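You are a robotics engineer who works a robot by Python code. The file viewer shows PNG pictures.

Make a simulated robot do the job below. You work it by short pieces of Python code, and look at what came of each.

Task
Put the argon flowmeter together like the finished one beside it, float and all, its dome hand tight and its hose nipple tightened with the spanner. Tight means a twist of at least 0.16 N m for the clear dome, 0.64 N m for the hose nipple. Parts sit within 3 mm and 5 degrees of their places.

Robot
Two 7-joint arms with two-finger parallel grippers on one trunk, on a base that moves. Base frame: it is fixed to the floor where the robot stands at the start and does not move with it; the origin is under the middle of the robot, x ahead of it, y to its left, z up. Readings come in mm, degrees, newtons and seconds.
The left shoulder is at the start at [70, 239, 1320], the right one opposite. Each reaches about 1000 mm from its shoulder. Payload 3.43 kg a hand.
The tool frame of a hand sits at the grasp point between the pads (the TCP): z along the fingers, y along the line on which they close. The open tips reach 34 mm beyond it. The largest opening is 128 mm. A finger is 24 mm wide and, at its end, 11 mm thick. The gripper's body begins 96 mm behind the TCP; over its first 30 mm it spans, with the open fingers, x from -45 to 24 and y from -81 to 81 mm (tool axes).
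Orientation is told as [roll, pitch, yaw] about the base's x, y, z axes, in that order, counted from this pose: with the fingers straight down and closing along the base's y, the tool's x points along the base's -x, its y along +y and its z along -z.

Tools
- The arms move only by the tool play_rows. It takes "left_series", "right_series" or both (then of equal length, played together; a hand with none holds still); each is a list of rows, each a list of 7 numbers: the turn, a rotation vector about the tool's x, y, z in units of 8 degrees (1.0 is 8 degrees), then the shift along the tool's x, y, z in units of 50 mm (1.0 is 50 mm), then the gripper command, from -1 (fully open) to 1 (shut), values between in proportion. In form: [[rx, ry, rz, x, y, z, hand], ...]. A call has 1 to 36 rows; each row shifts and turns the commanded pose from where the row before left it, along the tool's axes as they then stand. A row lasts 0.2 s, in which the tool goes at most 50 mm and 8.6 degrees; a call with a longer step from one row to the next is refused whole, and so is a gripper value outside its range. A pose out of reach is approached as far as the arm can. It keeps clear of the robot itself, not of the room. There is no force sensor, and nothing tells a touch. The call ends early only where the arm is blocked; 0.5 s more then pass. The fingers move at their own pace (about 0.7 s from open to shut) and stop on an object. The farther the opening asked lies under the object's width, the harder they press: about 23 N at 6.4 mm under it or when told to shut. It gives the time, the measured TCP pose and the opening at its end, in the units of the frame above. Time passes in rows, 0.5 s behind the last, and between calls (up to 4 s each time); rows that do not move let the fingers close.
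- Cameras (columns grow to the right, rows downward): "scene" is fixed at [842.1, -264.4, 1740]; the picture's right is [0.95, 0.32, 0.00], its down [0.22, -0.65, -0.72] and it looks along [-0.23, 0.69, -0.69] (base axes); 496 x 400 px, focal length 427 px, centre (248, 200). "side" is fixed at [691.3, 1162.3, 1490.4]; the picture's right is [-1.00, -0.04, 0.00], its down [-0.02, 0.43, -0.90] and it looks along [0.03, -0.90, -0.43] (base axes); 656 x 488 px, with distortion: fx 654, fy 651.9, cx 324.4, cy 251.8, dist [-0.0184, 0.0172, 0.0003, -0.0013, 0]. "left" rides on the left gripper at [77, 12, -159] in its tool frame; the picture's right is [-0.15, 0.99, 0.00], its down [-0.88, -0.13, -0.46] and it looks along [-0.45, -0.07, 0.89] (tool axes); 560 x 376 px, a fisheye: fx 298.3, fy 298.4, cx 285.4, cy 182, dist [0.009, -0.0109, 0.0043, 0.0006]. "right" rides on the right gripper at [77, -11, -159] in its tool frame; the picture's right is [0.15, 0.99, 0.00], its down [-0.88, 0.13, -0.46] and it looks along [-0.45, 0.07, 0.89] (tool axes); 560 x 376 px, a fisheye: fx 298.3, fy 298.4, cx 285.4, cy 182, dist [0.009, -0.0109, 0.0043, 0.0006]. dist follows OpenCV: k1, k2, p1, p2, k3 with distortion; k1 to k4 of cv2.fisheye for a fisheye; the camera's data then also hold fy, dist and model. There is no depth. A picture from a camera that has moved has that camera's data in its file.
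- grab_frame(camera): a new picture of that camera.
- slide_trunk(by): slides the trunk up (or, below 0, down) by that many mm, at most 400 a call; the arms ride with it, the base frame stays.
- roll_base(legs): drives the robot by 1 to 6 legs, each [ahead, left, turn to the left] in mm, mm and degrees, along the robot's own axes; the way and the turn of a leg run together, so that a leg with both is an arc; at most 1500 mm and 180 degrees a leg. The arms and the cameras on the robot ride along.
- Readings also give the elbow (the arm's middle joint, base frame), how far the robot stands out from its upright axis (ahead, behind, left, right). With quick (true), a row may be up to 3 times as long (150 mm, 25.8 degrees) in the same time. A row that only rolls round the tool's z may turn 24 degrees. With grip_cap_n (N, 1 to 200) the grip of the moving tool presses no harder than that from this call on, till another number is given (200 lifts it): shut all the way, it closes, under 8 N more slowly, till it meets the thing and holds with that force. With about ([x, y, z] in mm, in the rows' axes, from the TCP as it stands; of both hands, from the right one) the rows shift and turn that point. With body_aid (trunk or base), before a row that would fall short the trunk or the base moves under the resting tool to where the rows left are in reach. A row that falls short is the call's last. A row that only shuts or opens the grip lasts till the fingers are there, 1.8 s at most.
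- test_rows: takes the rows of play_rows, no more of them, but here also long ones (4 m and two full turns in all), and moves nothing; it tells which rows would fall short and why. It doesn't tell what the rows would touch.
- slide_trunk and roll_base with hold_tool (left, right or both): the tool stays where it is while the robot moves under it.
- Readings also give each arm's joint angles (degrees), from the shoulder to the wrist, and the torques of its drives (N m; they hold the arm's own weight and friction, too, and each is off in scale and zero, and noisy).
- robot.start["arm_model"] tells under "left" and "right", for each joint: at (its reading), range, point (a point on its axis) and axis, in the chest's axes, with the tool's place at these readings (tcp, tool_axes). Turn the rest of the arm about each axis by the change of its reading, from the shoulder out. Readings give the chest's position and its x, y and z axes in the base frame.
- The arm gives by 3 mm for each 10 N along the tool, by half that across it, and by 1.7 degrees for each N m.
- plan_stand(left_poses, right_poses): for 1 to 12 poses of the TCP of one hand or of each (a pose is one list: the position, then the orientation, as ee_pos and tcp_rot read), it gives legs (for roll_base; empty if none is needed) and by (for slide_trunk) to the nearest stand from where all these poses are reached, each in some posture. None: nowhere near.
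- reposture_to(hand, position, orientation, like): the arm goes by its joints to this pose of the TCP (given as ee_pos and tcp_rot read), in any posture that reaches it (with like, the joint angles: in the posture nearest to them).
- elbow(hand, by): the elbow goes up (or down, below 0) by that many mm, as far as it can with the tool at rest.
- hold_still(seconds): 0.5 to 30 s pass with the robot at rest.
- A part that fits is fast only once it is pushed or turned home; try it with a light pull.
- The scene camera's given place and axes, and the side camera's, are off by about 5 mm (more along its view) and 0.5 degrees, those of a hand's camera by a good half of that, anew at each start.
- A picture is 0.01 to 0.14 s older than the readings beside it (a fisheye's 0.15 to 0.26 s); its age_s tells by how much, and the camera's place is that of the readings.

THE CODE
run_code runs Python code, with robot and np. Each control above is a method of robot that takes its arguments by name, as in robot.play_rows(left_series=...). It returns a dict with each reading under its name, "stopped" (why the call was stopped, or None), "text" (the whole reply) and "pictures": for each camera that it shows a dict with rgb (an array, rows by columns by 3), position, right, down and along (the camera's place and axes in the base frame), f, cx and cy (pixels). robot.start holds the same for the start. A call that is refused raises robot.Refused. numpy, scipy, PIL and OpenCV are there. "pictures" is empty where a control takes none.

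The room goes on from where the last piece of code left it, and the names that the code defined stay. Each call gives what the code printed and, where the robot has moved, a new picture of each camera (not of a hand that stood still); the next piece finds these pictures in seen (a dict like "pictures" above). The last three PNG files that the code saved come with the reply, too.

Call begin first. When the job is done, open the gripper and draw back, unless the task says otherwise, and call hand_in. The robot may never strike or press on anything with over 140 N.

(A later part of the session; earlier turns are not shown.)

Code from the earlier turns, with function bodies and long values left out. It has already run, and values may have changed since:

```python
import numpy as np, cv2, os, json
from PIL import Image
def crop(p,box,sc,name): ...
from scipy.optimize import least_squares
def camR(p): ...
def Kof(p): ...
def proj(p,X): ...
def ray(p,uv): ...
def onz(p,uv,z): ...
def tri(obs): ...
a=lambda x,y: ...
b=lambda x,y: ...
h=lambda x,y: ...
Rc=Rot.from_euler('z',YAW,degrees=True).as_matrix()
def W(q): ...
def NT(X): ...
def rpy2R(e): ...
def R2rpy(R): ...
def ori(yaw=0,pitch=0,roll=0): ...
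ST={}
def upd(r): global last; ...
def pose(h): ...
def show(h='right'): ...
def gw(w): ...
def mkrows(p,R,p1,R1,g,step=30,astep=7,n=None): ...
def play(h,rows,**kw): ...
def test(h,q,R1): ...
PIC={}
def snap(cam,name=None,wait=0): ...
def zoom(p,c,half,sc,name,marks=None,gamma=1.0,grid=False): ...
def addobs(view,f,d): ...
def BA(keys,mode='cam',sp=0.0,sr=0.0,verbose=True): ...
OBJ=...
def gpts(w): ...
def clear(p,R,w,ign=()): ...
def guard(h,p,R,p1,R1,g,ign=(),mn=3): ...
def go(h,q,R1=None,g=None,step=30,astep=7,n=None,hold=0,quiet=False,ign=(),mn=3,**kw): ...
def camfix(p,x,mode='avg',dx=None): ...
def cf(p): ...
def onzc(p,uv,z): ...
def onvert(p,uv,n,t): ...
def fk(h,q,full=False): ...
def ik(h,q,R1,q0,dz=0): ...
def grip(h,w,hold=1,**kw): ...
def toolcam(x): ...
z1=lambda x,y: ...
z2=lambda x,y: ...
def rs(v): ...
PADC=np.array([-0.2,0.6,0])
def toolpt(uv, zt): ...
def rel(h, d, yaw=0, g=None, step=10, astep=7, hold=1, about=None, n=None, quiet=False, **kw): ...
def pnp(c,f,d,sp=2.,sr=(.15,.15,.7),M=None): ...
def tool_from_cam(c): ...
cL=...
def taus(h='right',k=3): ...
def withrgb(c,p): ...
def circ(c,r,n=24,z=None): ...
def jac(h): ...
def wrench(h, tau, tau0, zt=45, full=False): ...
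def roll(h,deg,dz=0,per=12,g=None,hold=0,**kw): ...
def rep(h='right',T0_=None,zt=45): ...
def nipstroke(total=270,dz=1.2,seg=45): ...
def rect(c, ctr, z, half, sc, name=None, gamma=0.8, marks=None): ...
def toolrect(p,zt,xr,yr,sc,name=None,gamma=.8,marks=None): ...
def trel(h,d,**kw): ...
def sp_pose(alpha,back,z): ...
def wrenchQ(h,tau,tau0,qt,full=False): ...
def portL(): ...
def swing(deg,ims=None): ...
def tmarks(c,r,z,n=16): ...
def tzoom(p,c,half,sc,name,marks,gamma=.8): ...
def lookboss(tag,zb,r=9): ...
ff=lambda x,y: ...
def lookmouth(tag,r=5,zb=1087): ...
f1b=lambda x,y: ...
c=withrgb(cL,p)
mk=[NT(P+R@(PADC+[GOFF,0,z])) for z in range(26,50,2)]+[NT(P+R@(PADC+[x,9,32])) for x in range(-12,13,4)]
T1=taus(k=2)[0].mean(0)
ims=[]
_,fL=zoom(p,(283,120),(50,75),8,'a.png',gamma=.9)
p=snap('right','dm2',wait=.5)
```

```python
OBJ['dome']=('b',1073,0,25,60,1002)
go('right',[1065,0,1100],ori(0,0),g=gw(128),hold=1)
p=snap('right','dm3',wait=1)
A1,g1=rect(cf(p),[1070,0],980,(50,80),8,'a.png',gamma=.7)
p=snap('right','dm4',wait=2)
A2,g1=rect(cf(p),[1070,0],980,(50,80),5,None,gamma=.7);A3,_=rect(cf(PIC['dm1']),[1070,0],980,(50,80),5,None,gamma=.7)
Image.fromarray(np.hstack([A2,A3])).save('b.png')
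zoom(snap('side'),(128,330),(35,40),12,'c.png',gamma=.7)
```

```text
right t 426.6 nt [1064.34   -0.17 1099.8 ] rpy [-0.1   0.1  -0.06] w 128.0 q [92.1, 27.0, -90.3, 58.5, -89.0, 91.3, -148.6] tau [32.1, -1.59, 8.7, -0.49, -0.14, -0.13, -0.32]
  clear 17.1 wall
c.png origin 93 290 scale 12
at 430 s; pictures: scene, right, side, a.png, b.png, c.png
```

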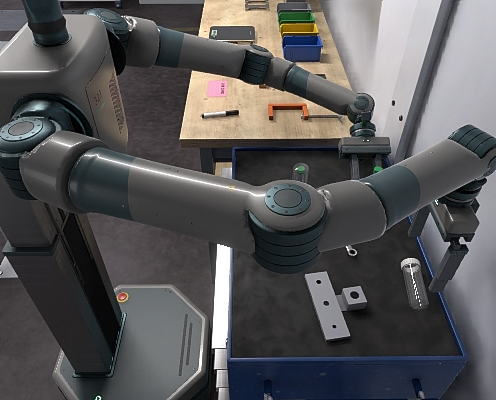

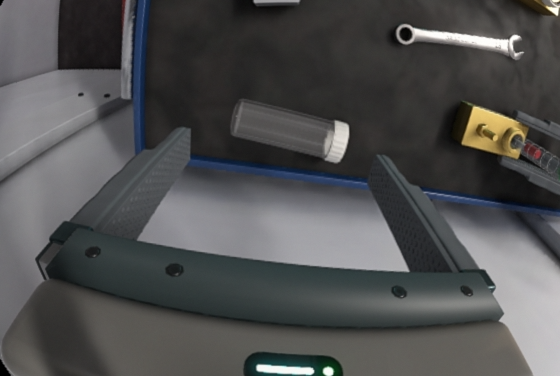

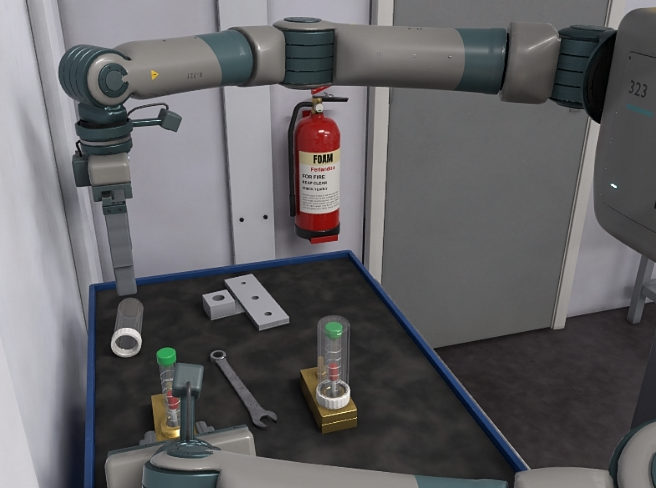

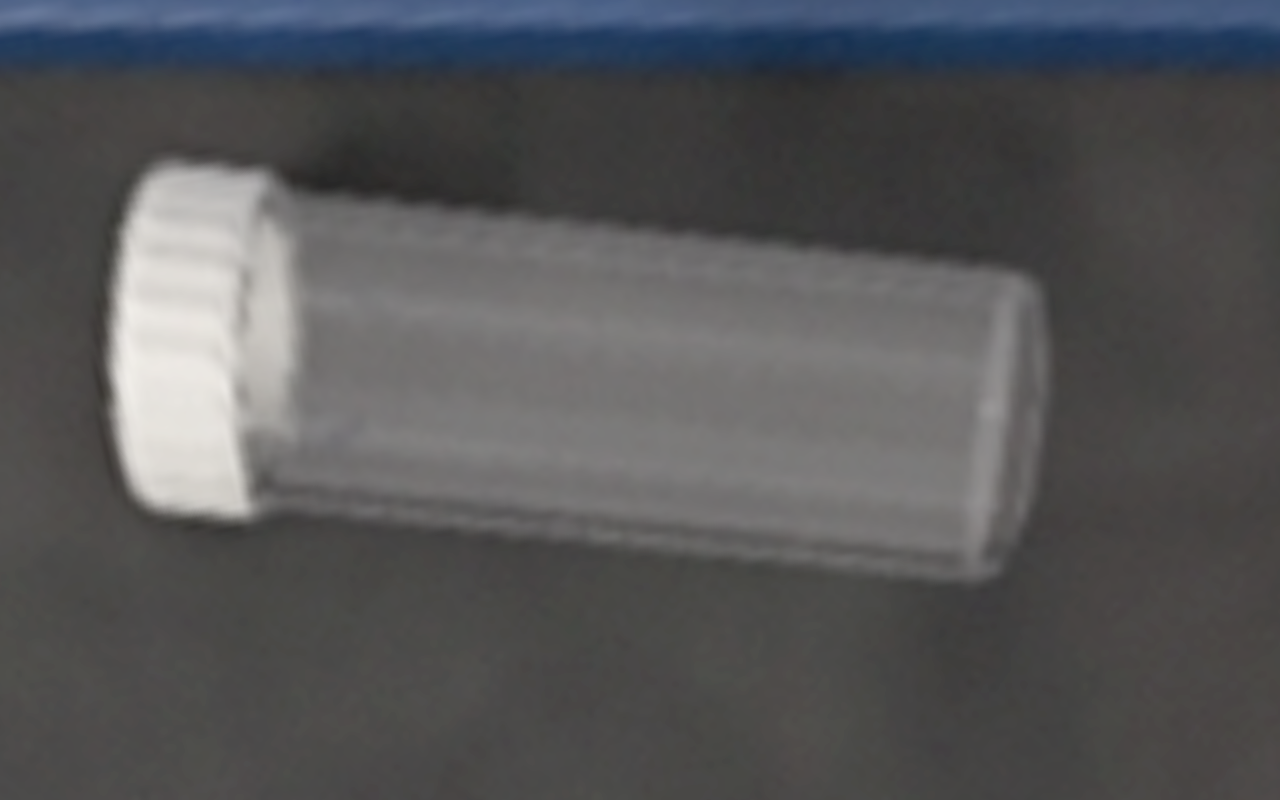

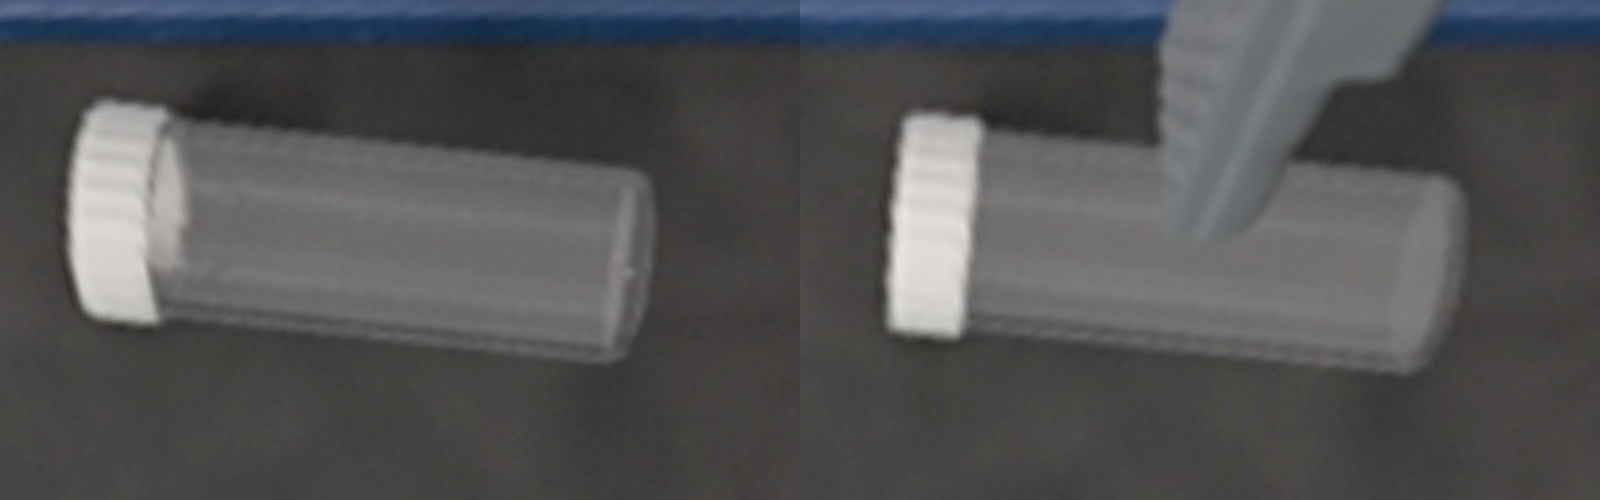

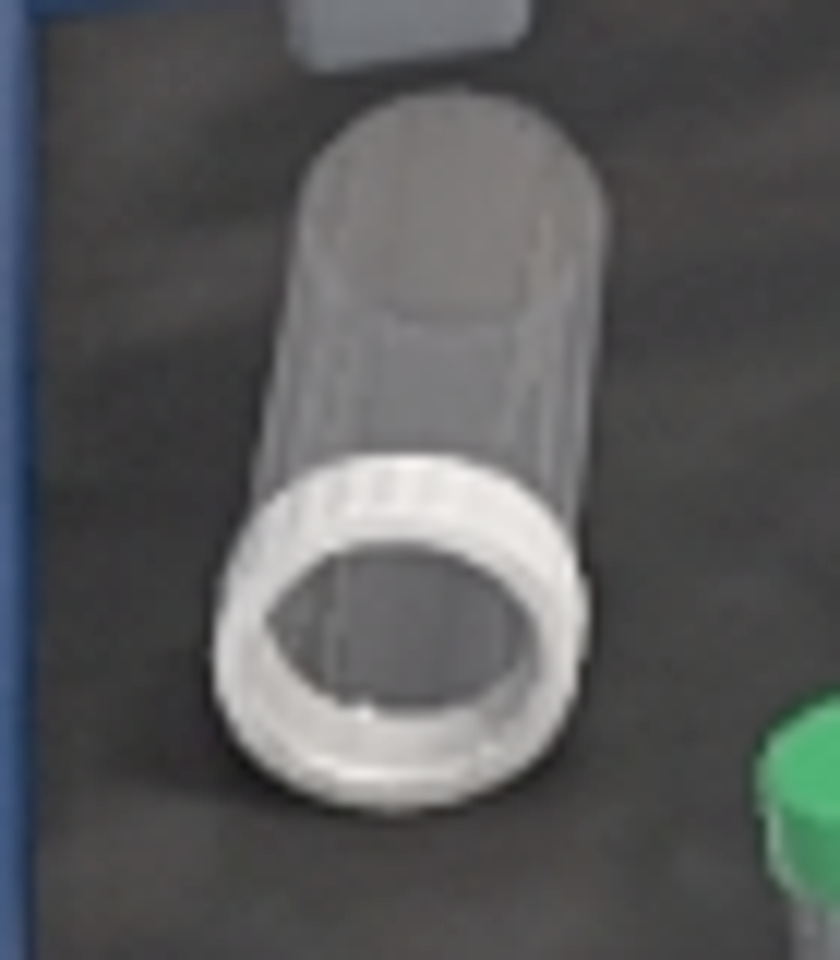

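```python
Dring=g1(148*5/8,337*5/8);Dend=g1(1015*5/8,428*5/8);Dring[2]=982.3;Dend[2]=980.3
aD=(Dring-Dend)/np.linalg.norm(Dring-Dend);print(Dring,Dend,aD,np.linalg.norm(Dring-Dend))
def pickR(a,beta,gam):
    dn=np.array([0,0,-1.]);dn-=a*(dn@a);dn/=np.linalg.norm(dn);sd=np.cross(dn,a);sd*=np.sign(sd[0])
    d=dn*np.cos(np.radians(gam))+sd*np.sin(np.radians(gam));b=np.radians(beta)
    z=np.cos(b)*d+np.sin(b)*a;x=np.cos(b)*a-np.sin(b)*d
    return Rc@np.array([x,np.cross(z,x),z]).T
Rp=pickR(aD,45,10);zt_=NT(Rp[:,2]);print(R2rpy(Rc.T@Rp))
G=Dend+aD*30;qG=G-zt_*28-NT(Rp@PADC);print(qG,clear(W(qG),Rp,48,('dome',)))
print(ik('right',qG,Rp,np.array(ST['right_joint angles'])))
go('right',[1010,-30,1130],ori(0,0),g=gw(56),quiet=True)
go('right',[1010,-50,1120],ori(-95,0),quiet=True)
test('right',qG-zt_*70,Rp)
go('right',qG-zt_*90+[-15,0,0],Rp,quiet=True)
go('right',qG-zt_*45,Rp,hold=1,step=12)
print(NT(ST['right_elbow']))
p=snap('right','dm5',wait=.5);c=cf(p)
sd_=NT(Rp[:,1])
mk=[Dend+aD*u+sd_*v for u in range(0,111,10) for v in(-19,0,19)]
_,f1=zoom(c,G+aD*20,(70,75),7,'a.png',gamma=.7,marks=mk)
```

```text
[1077.78   61.4   982.3 ] [1066.4   -46.97  980.3 ] [0.1  0.99 0.02] 108.98867487037357
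[ 14.26  45.17 -85.96]
[1063.41  -36.62 1000.02] (np.float64(1.2012258792267403), 'mat')
(array([ 71.55,  41.34, -77.34,  54.53, -55.9 ,  64.34, -89.7 ]), np.float64(3.727146143515508e-05))
every row is in reach
Traceback (most recent call last):
  File "code77", line 16, in <module>
    go('right',qG-zt_*45,Rp,hold=1,step=12)
    ~~^^^^^^^^^^^^^^^^^^^^^^^^^^^^^^^^^^^^^
  File "code14", line 40, in go
    b=guard(h,p,R,W(q),R1,g,ign,mn)
  File "code14", line 34, in guard
    if best[0]<mn: raise Exception('guard: clearance %.1f to %s'%best)
                   ^^^^^^^^^^^^^^^^^^^^^^^^^^^^^^^^^^^^^^^^^^^^^^^^^^^
Exception: guard: clearance 1.9 to dome
at 437 s; pictures: scene, right, side
```

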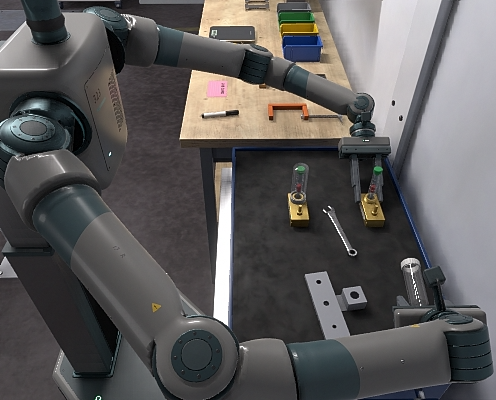

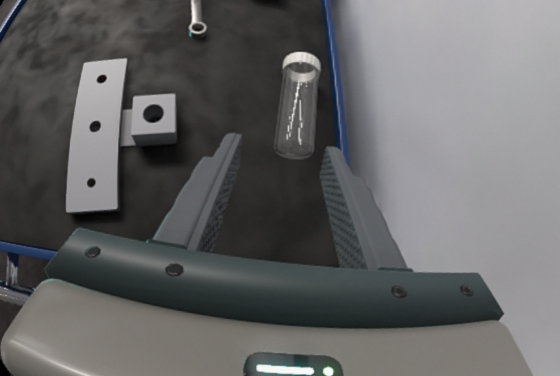

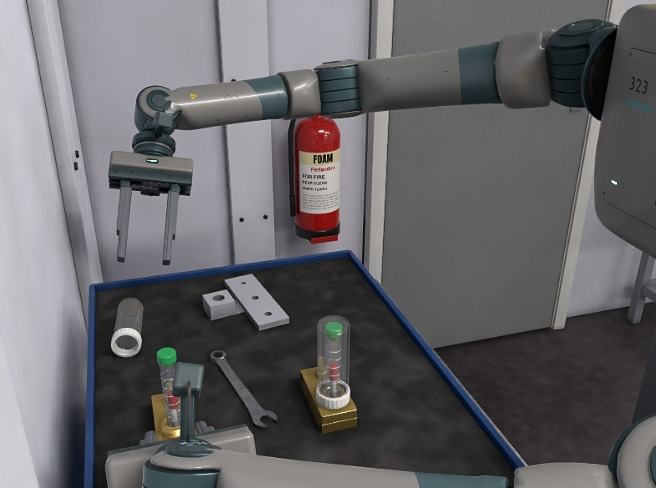

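```python
go('right',qG-zt_*45,Rp,hold=1,step=12,ign=('dome',))
print(NT(ST['right_elbow']))
p=snap('right','dm5',wait=.5);c=cf(p)
# dome outline as it should lie if centred on the pads, in the tool frame
at=Rp.T@W(aD);Gt=np.array([0,0,28+45.])
mk=[Gt+at*u+np.array([0,v,0])+PADC for u in range(-30,81,10) for v in(-19,0,19)]
_,f1=tzoom(p,(284,115),(55,75),7,'a.png',mk,gamma=.7)
```

```text
right t 438.8 nt [1052.99  -66.18 1032.  ] rpy [ 14.4   45.3  -85.96] w 55.9 q [70.4, 45.3, -70.9, 58.0, -59.6, 68.5, -87.5] tau [29.15, 3.83, 9.27, 2.35, 0.73, -0.36, -0.26]
  clear 17.9 wall
[ 666.19 -265.4  1223.  ]
a.png origin 229 40 scale 7
at 439 s; pictures: scene, right, side, a.png
```

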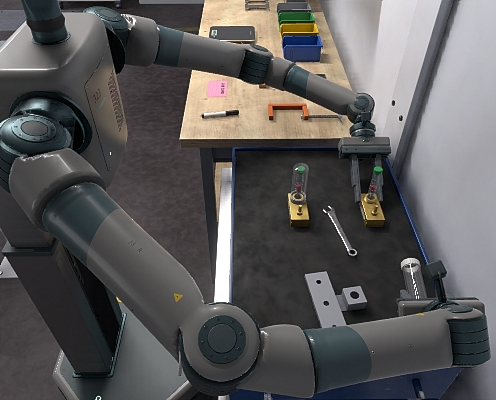

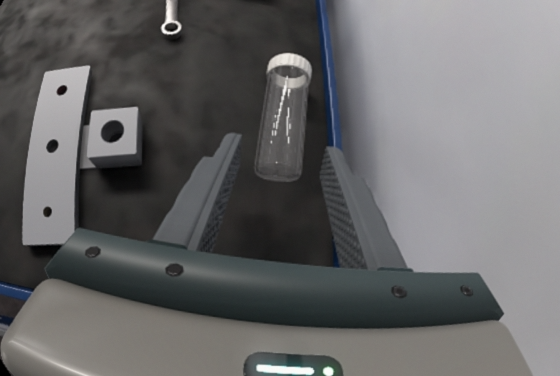

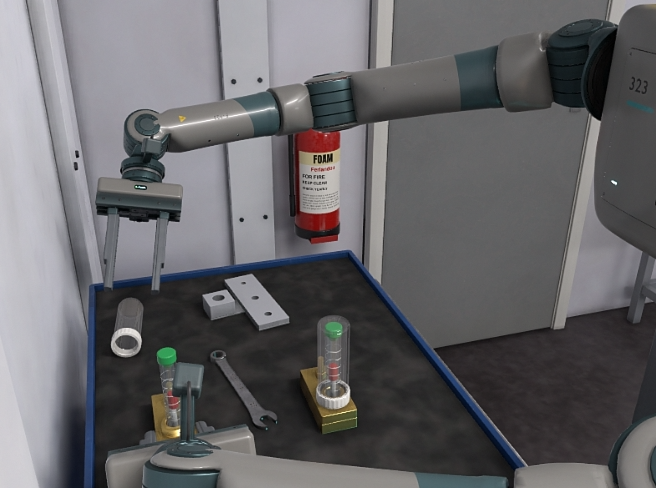

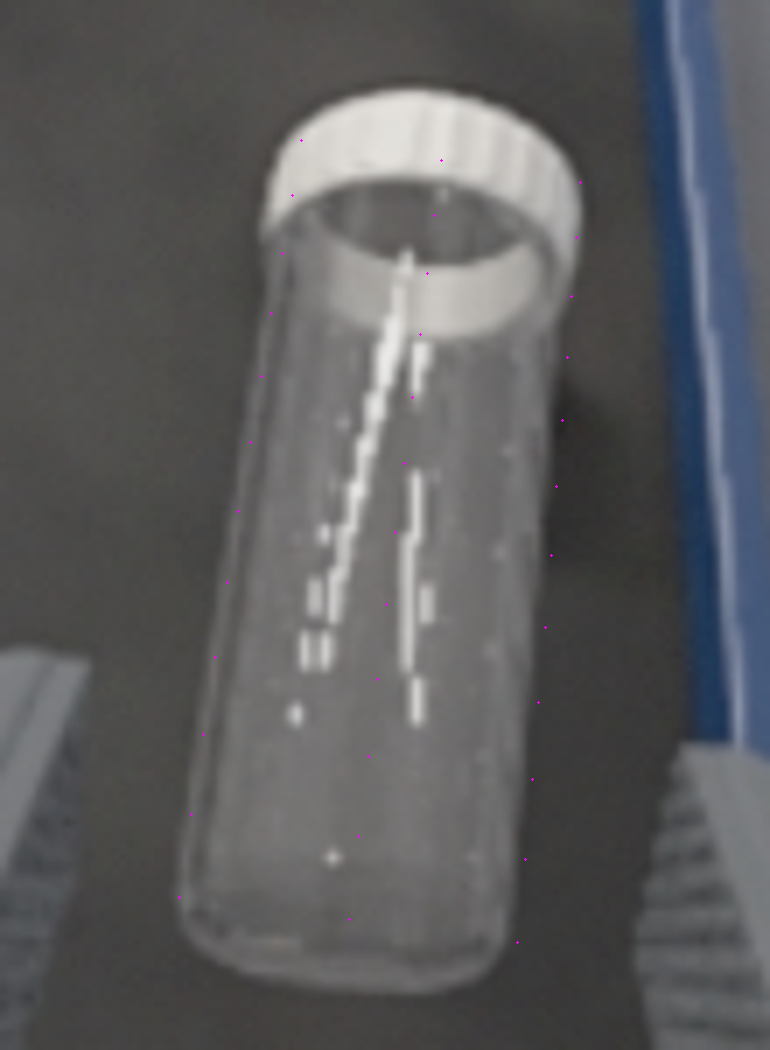

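```python
trel('right',[0,-1,0],g=gw(50),quiet=True)
trel('right',[0,0,33],step=6,quiet=True);T1=taus(k=1)[0].mean(0)
for i in range(4):
    trel('right',[0,0,3],step=1.5,quiet=True);rep(T0_=T1,zt=32)
    if np.linalg.norm(wrench('right',ST['right_joint torques'],T1,32)[:3])>3.5: trel('right',[0,0,-2.5],quiet=True);break
grip('right',None,grip_cap_n=6);grip('right',None,grip_cap_n=16);rep(T0_=T1,zt=32)
p=snap('right','dm6');mk=[np.array([0,0,28.])+at*u+np.array([0,v,0])+PADC for u in range(-30,81,10) for v in(-19,0,19)]
A0,_=tzoom(p,(284,125),(50,85),5,None,mk,gamma=.7)
rel('right',[-3,0,15],step=4,hold=0,quiet=True);rel('right',[-30,0,45],step=12)
p=snap('right','dm7',wait=.5);A1,f1=tzoom(p,(284,125),(50,85),5,None,mk,gamma=.7)
Image.fromarray(np.hstack([A0,A1])).save('a.png')
```

```text
p [1060.9  -41.8 1006.2] rpy [ 14.3  45.  -86. ] q7 -87.4 w 50.1 tau [28.1   3.89  9.4   2.49  0.77 -0.54 -0.33] F [ 0.83  0.48 -0.57  0.1 ]
p [1061.   -38.9 1005.5] rpy [ 14.3  45.  -86. ] q7 -87.3 w 50.1 tau [27.7   4.08  9.38  2.31  0.83 -0.6  -0.34] F [ 1.01  0.59 -0.51  0.1 ]
p [1062.4  -36.6 1004.7] rpy [ 14.3  45.  -86. ] q7 -87.4 w 50.1 tau [27.94  4.15  9.31  2.38  0.77 -0.61 -0.32] F [ 1.01  0.44 -0.61  0.08]
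p [1062.6  -34.7  999.7] rpy [ 14.2  45.  -86.1] q7 -87.5 w 50.1 tau [27.9   4.17  9.51  2.08  0.77 -0.49 -0.33] F [ 0.52  0.03 -0.29  0.09]
p [1062.9  -34.7  999.7] rpy [ 13.9  45.2 -86.3] q7 -87.5 w 36.4 tau [28.64  4.1   9.4   1.82  0.74 -0.48 -0.35] F [ 0.52 -0.38  0.01  0.13]
right t 450.1 nt [1028.3   -36.19 1060.4 ] rpy [ 13.9   45.   -86.36] w 36.4 q [72.5, 49.1, -73.4, 70.6, -60.7, 64.3, -78.3] tau [27.49, 4.0, 10.54, 2.48, 0.9, -0.56, -0.27]
at 451 s; pictures: scene, right, side, a.png
```

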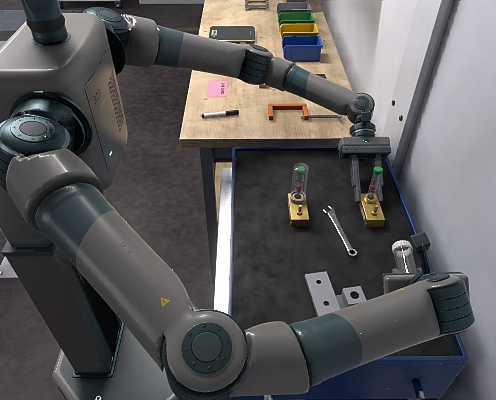

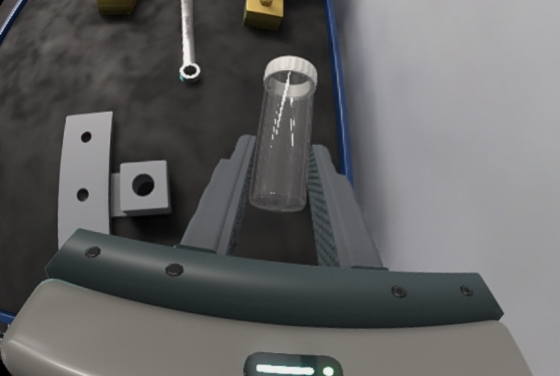

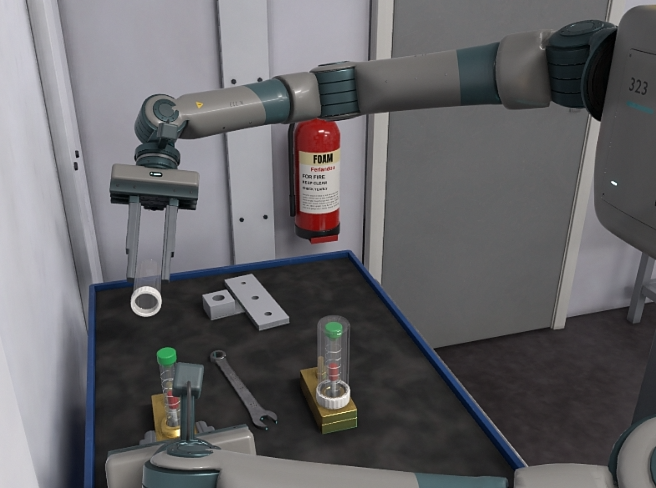

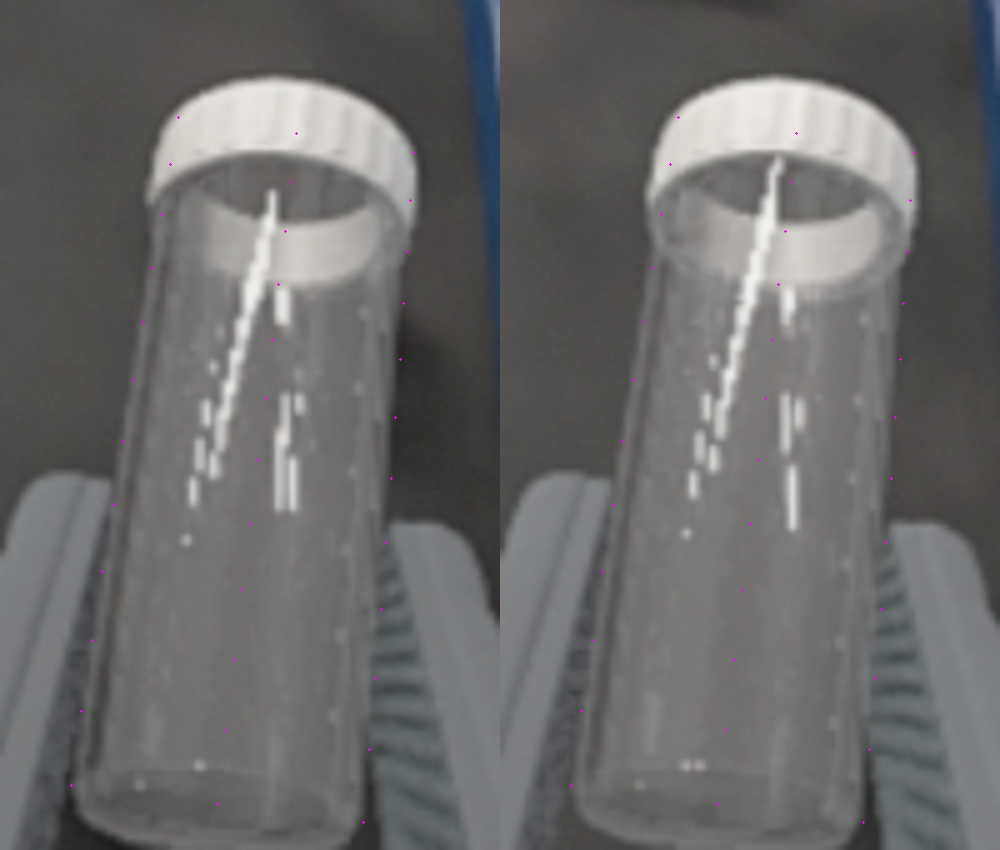

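```python
del OBJ['dome']
DB=np.array([0,0,28.])+at*76+PADC
go('right',[985,10,1150],None,quiet=True,step=20)
go('right',[985,30,1160],ori(-45,0),quiet=True,astep=6)
Rs=ori(0,-45);q=np.array([1015,65,990])-NT(Rs@DB);print(q,NT(Rs@at))
test('right',[q[0],q[1],1150],Rs)
go('right',[q[0],q[1],1150],Rs,astep=6,quiet=True)
go('right',q,Rs,step=15,hold=1)
p=snap('right','dm8',wait=.5);A1,f1=tzoom(p,(284,125),(50,85),5,'a.png',mk,gamma=.7)
zoom(snap('side'),(170,320),(60,70),6,'b.png',gamma=.7,marks=[[1013,61,z] for z in range(960,1111,10)])
```

```text
[ 995.06   64.4  1085.66] [ 0.  0. -1.]
every row is in reach
right t 460.2 nt [ 994.79   64.54 1085.2 ] rpy [ -0.3  -44.8    0.54] w 36.4 q [89.6, 42.0, -100.0, 114.9, -140.2, 71.8, -95.7] tau [25.1, -1.25, 11.07, 0.45, -0.87, -0.16, -0.26]
  clear 91.6 spanner
a.png origin 234 40 scale 5
b.png origin 110 250 scale 6
at 461 s; pictures: scene, right, side, a.png, b.png
```

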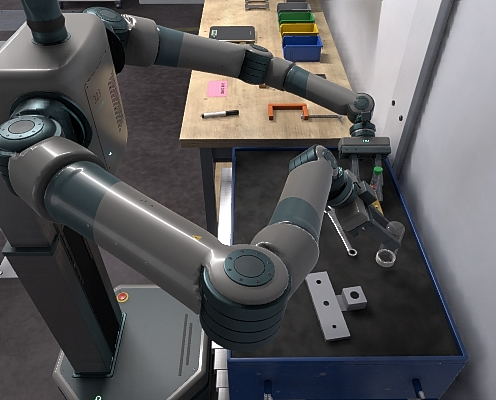

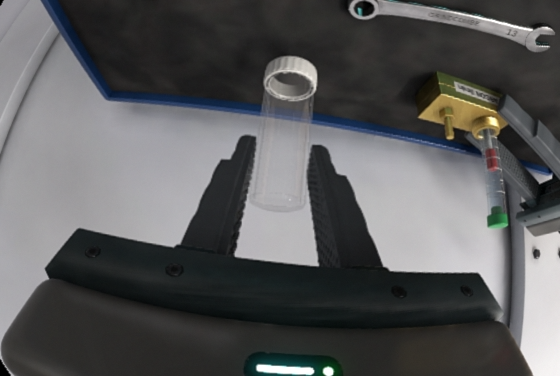

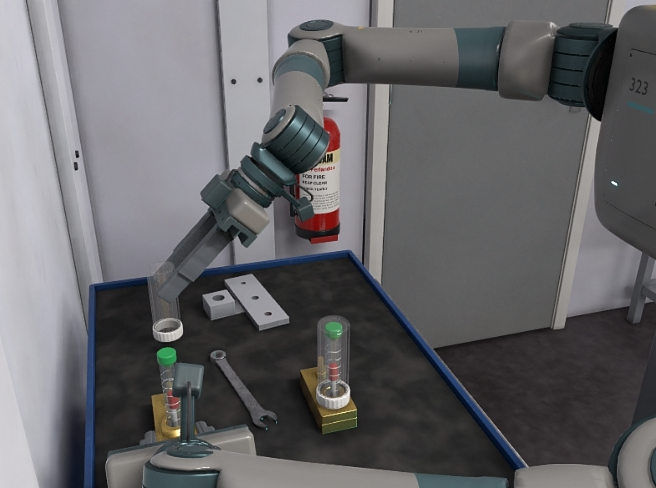

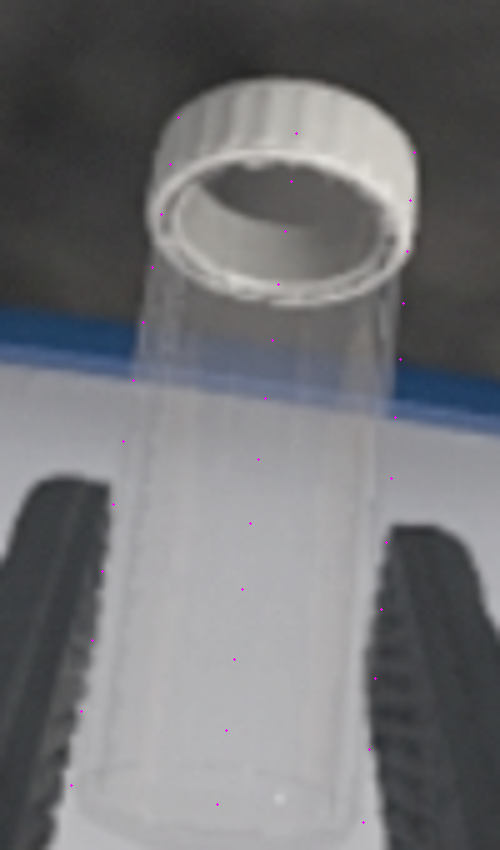

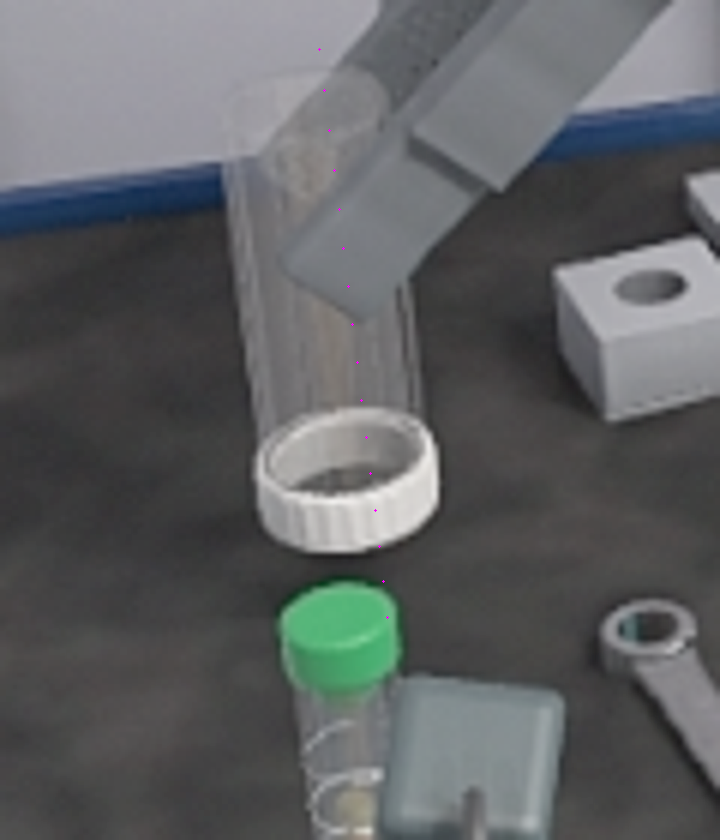

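```python
rel('right',[0,0,-19],step=5,quiet=True);T1=taus(k=2)[0].mean(0)
for i in range(10):
    rel('right',[0,0,-1.5],step=1.5,quiet=True);w=wrenchQ('right',ST['right_joint torques'],T1,DB);print(NT(pose('right')[0]),w)
    if w[2]<-2.5: break
else: raise Exception('no contact')
rel('right',[0,0,0.8],quiet=True)
grip('right',44,hold=1);grip('right',64,hold=1)
DS=NT(pose('right')[0]+pose('right')[1]@DB);print(DS)
trel('right',[0,0,-65],step=12,quiet=True)
OBJ['dome']=('c',DS[0],DS[1],21,1073)
p=snap('right','dm9',wait=.5);_,f1=zoom(p,[DS[0],DS[1],1015],(50,85),6,'a.png',gamma=.7)
```

```text
[ 996.32   63.47 1064.2 ] [ 1.06  0.49 -0.91 -0.1 ]
[ 995.27   63.52 1062.9 ] [-0.06  0.26 -0.1   0.04]
[ 995.9    63.19 1062.7 ] [ 0.92  0.21 -0.55 -0.02]
[ 997.02   63.96 1060.5 ] [ 0.36  0.16  0.23 -0.1 ]
[ 996.49   62.77 1058.7 ] [ 0.7   0.24 -0.36 -0.05]
[ 996.73   63.43 1055.8 ] [ 0.06  0.1   0.16 -0.13]
[ 996.32   63.47 1055.4 ] [ 0.62  0.31 -1.28 -0.13]
[ 996.19   63.41 1055.3 ] [ 0.82  0.83 -4.03 -0.08]
[1015.76   63.67  958.77]
a.png origin 236 28 scale 6
at 473 s; pictures: scene, right, side, a.png
```

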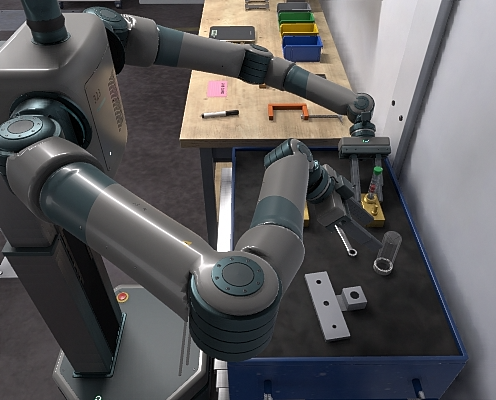

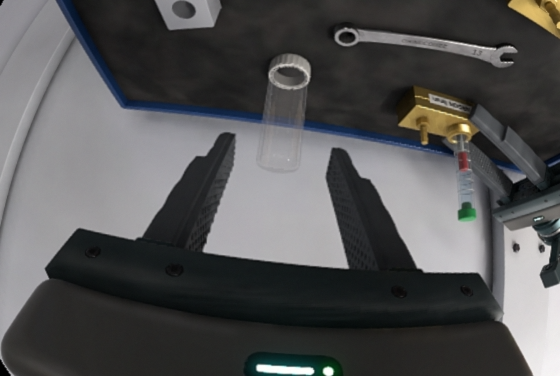

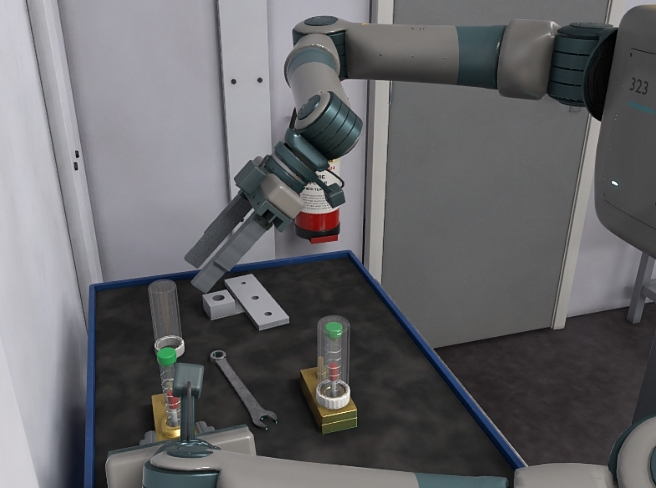

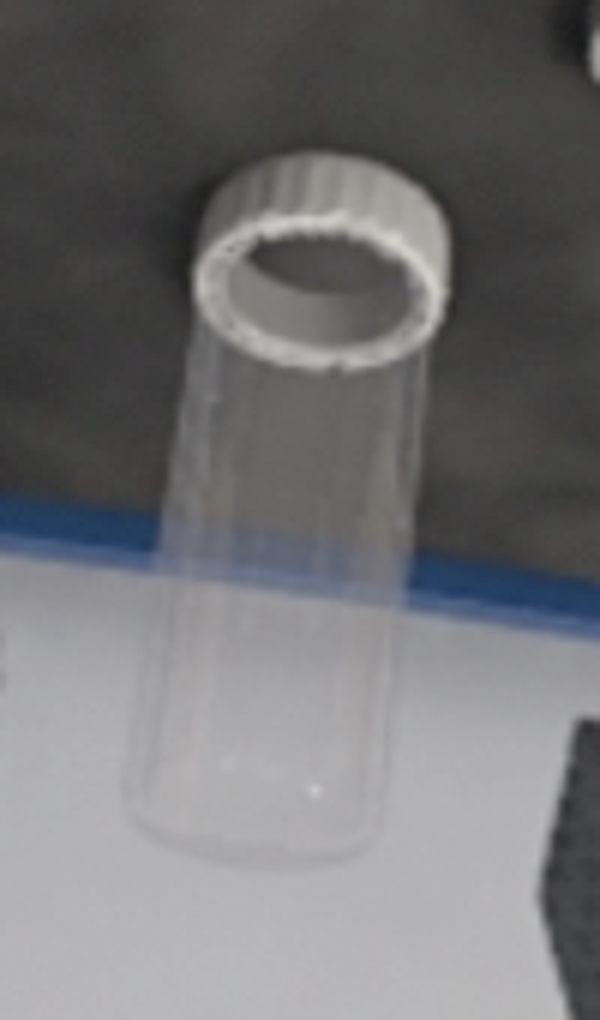

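```python
go('right',[945,63,1170],None,quiet=True,step=20)
go('right',[985,63,1175],ori(0,0),quiet=True,astep=6)
go('right',[1016,63,1150],ori(0,0),quiet=True,step=15)
go('right',[1016,63,1122],ori(0,0),hold=1,step=8)
p=snap('right','dm10',wait=.5);_,f1=zoom(p,(284,128),(40,50),10,'a.png',gamma=.7)
c9=cf(PIC['dm9']);print('ring top',onzc(c9,(236+320.5/6-.5,28+292/6-.5),975.3))
```

```text
right t 478.4 nt [1016.21   63.61 1122.4 ] rpy [ 0.3  -0.4  -0.06] w 64.5 q [94.7, 28.2, -92.9, 73.9, -86.1, 90.0, -134.4] tau [30.06, -0.71, 9.67, -0.43, -0.12, -0.32, -0.22]
  clear 18.4 dome
a.png origin 244 78 scale 10
ring top [1014.08   63.77  975.3 ]
at 479 s; pictures: scene, right, side, a.png
```

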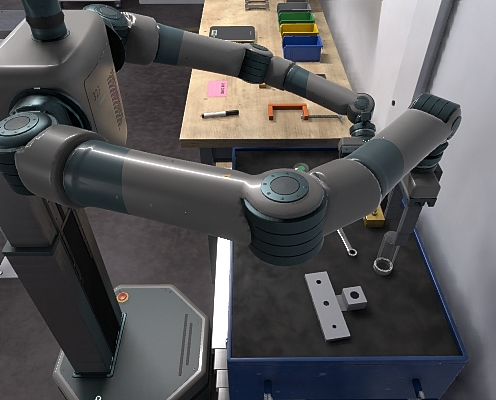

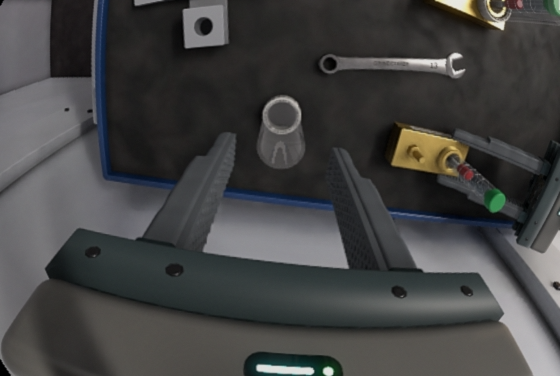

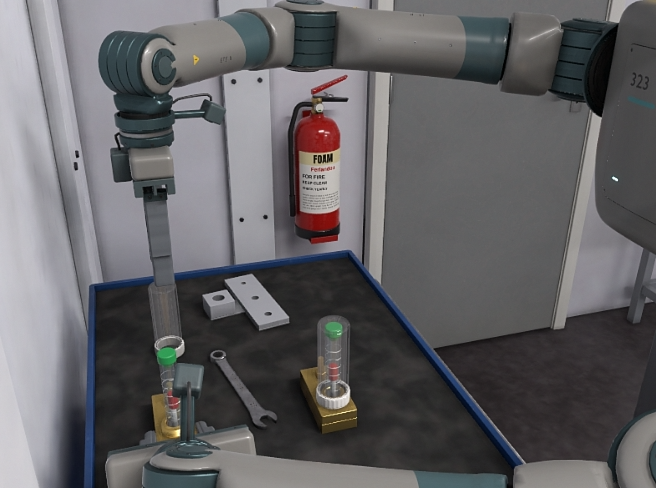

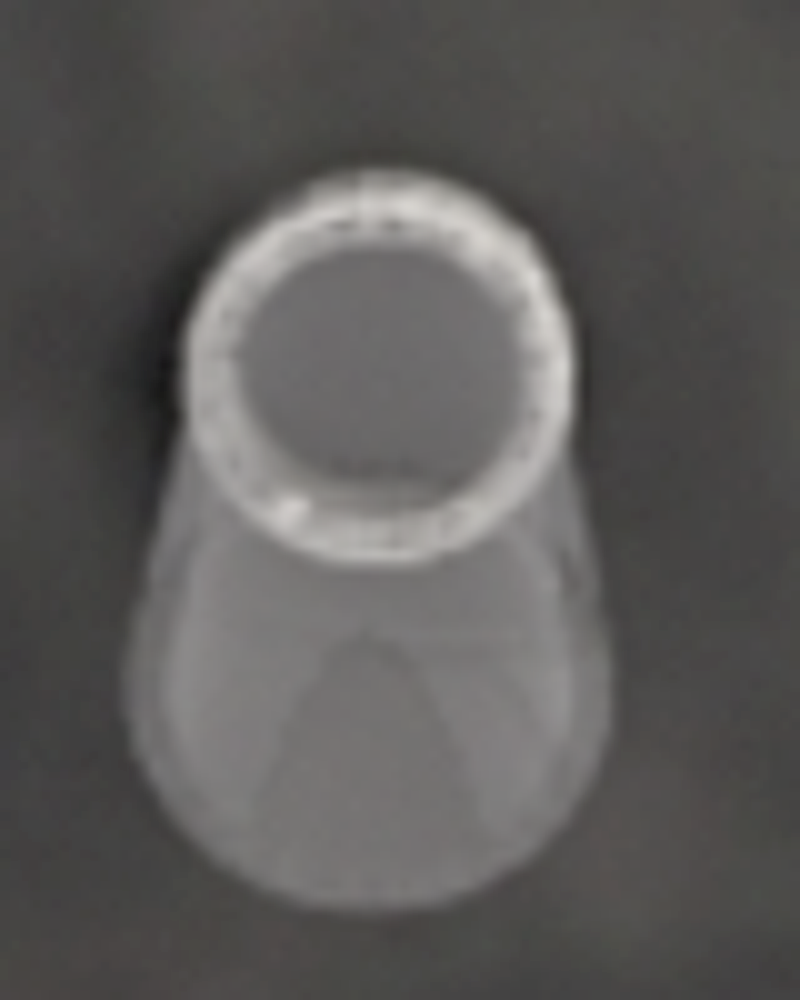

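```python
def fitc(f,pts,zt):
    Pn=np.array([toolpt(f(*u),zt)[:2] for u in pts])
    o=least_squares(lambda v:np.linalg.norm(Pn-v[:2],axis=1)-v[2],[*Pn.mean(0),15]);return o.x,np.abs(o.fun).max()
cr=fitc(f1,[(185,380),(576,372),(380,565),(240,510),(520,508)],1122.2-975.3);ct=fitc(f1,[(123,690),(614,690),(368,914),(194,846),(543,848)],1122.2-1069)
print(cr,ct)
go_R=pose('right')[1]
trel('right',[ct[0][0],ct[0][1],0],g=gw(54),quiet=True)
rel('right',[0,0,-56],step=8)
p=snap('right','dm11',wait=.5);_,f1=tzoom(p,(284,160),(50,60),8,'a.png',tmarks((0,0),19,-3,24)+tmarks((0,0),21,91,24),gamma=.7)
```

```text
(array([-1.33, -1.3 , 20.5 ]), np.float64(0.11846356425114735)) (array([-1.68, -1.22, 18.55]), np.float64(0.04797525201361452))
right t 481.4 nt [1016.81   63.19 1065.9 ] rpy [ 0.3  -0.3  -0.06] w 54.2 q [90.4, 28.0, -94.0, 73.5, -88.8, 85.9, -134.5] tau [30.56, -0.6, 9.53, 0.03, -0.07, -0.3, -0.22]
a.png origin 234 100 scale 8
at 482 s; pictures: scene, right, side, a.png
```

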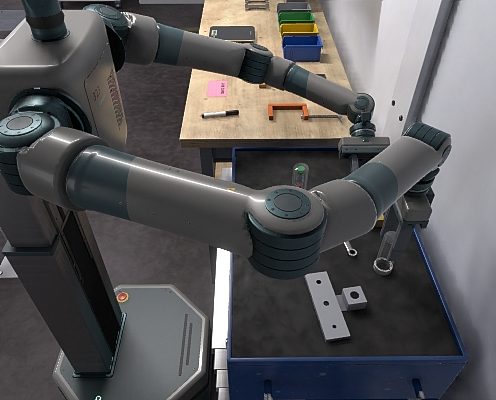

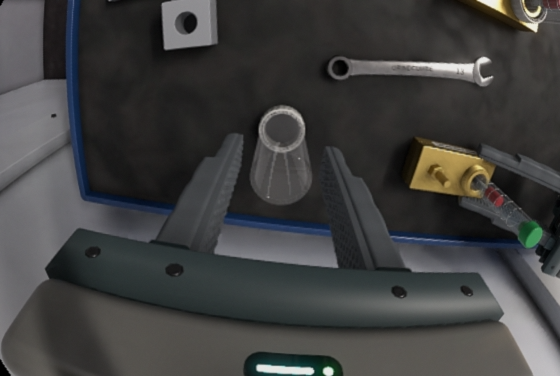

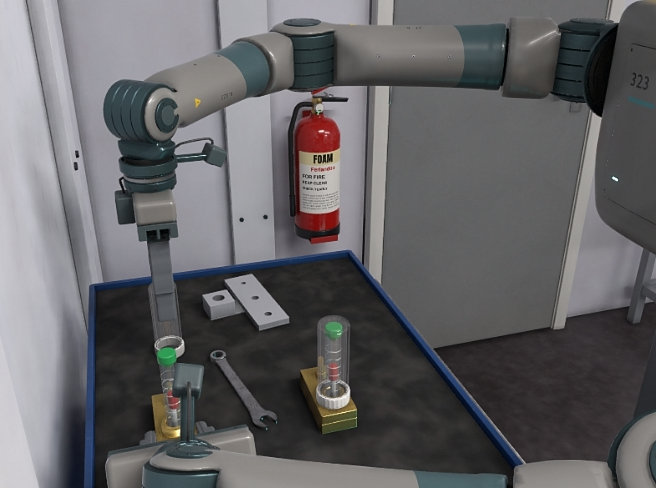

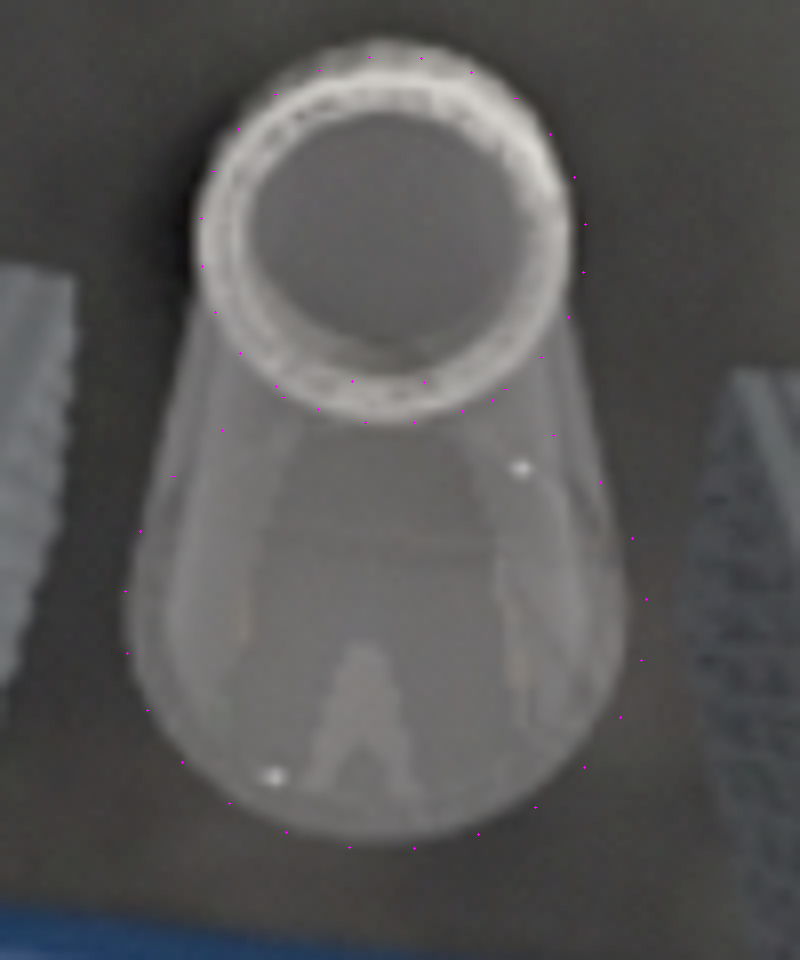

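```python
cL2=pnp(PIC['L5'],fL,dict(C3=(141,326),C4=(564,264),C1=(694,1028),C2=(155,1097),sock=(386,724)),sp=3,sr=(.5,.5,.7))
trel('right',[0,-0.7,0],quiet=True);T1=taus(k=1)[0].mean(0)
grip('right',None,grip_cap_n=6);grip('right',None,grip_cap_n=18);rep(T0_=T1,zt=20)
del OBJ['dome']
rel('right',[0,0,15],step=5,quiet=True,hold=0);rel('right',[0,0,135],step=20,quiet=True)
p=snap('right','dm12',wait=.5);_,f1=tzoom(p,(284,160),(50,60),6,'c.png',tmarks((0,0),18.5,-3,24)+tmarks((0,0),20.5,91,24),gamma=.7)
go('right',[1028,261.3,1215],ori(0,0),hold=1,step=15)
rel('right',[0,0,-10],step=4)
def lookdome(tag,zb):
    p=snap('right',tag,wait=.5);_,f1=zoom(p,(274,135),(62,50),9,'a.png',gamma=.8)
    p=snap('left',tag+'L');_,f2=zoom(withrgb(cL2,p),(272,100),(65,100),6,'b.png',gamma=.8,marks=[[1028,262.2,z] for z in range(990,1101,5)]+circ([1028,262.2,zb],20.5,48))
    return f1,f2
f1,f2=lookdome('dm13',1100)
```

```text
pnp [-0.84  3.1   6.53  1.94  0.44  0.1 ] res [ 0.4  0.1 -0.2  0.3  0.6  0.1 -0.2  0.3 -0.5 -0.7]
p [1017.7   62.  1066.7] rpy [ 0.2 -0.3 -0.1] q7 -134.7 w 36.3 tau [30.44 -1.02  9.89 -0.35  0.15 -0.19 -0.34] F [-0.37  0.31 -0.91  0.1 ]
c.png origin 234 100 scale 6
right t 492.9 nt [1027.23  261.33 1213.4 ] rpy [ 0.3  -0.2   0.04] w 36.3 q [100.4, 3.1, -88.8, 52.4, -83.1, 97.1, -130.3] tau [32.38, -0.42, 8.07, -0.57, 0.0, -0.11, -0.23]
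  clear 62.0 wall
right t 493.9 nt [1026.43  260.87 1202.4 ] rpy [ 0.2  -0.2  -0.06] w 36.3 q [99.7, 3.6, -89.1, 53.4, -83.4, 96.4, -129.8] tau [32.03, 0.51, 8.33, -0.3, 0.01, -0.29, -0.27]
a.png origin 212 85 scale 9
b.png origin 207 0 scale 6
at 494 s; pictures: scene, right, side, c.png, a.png, b.png
```

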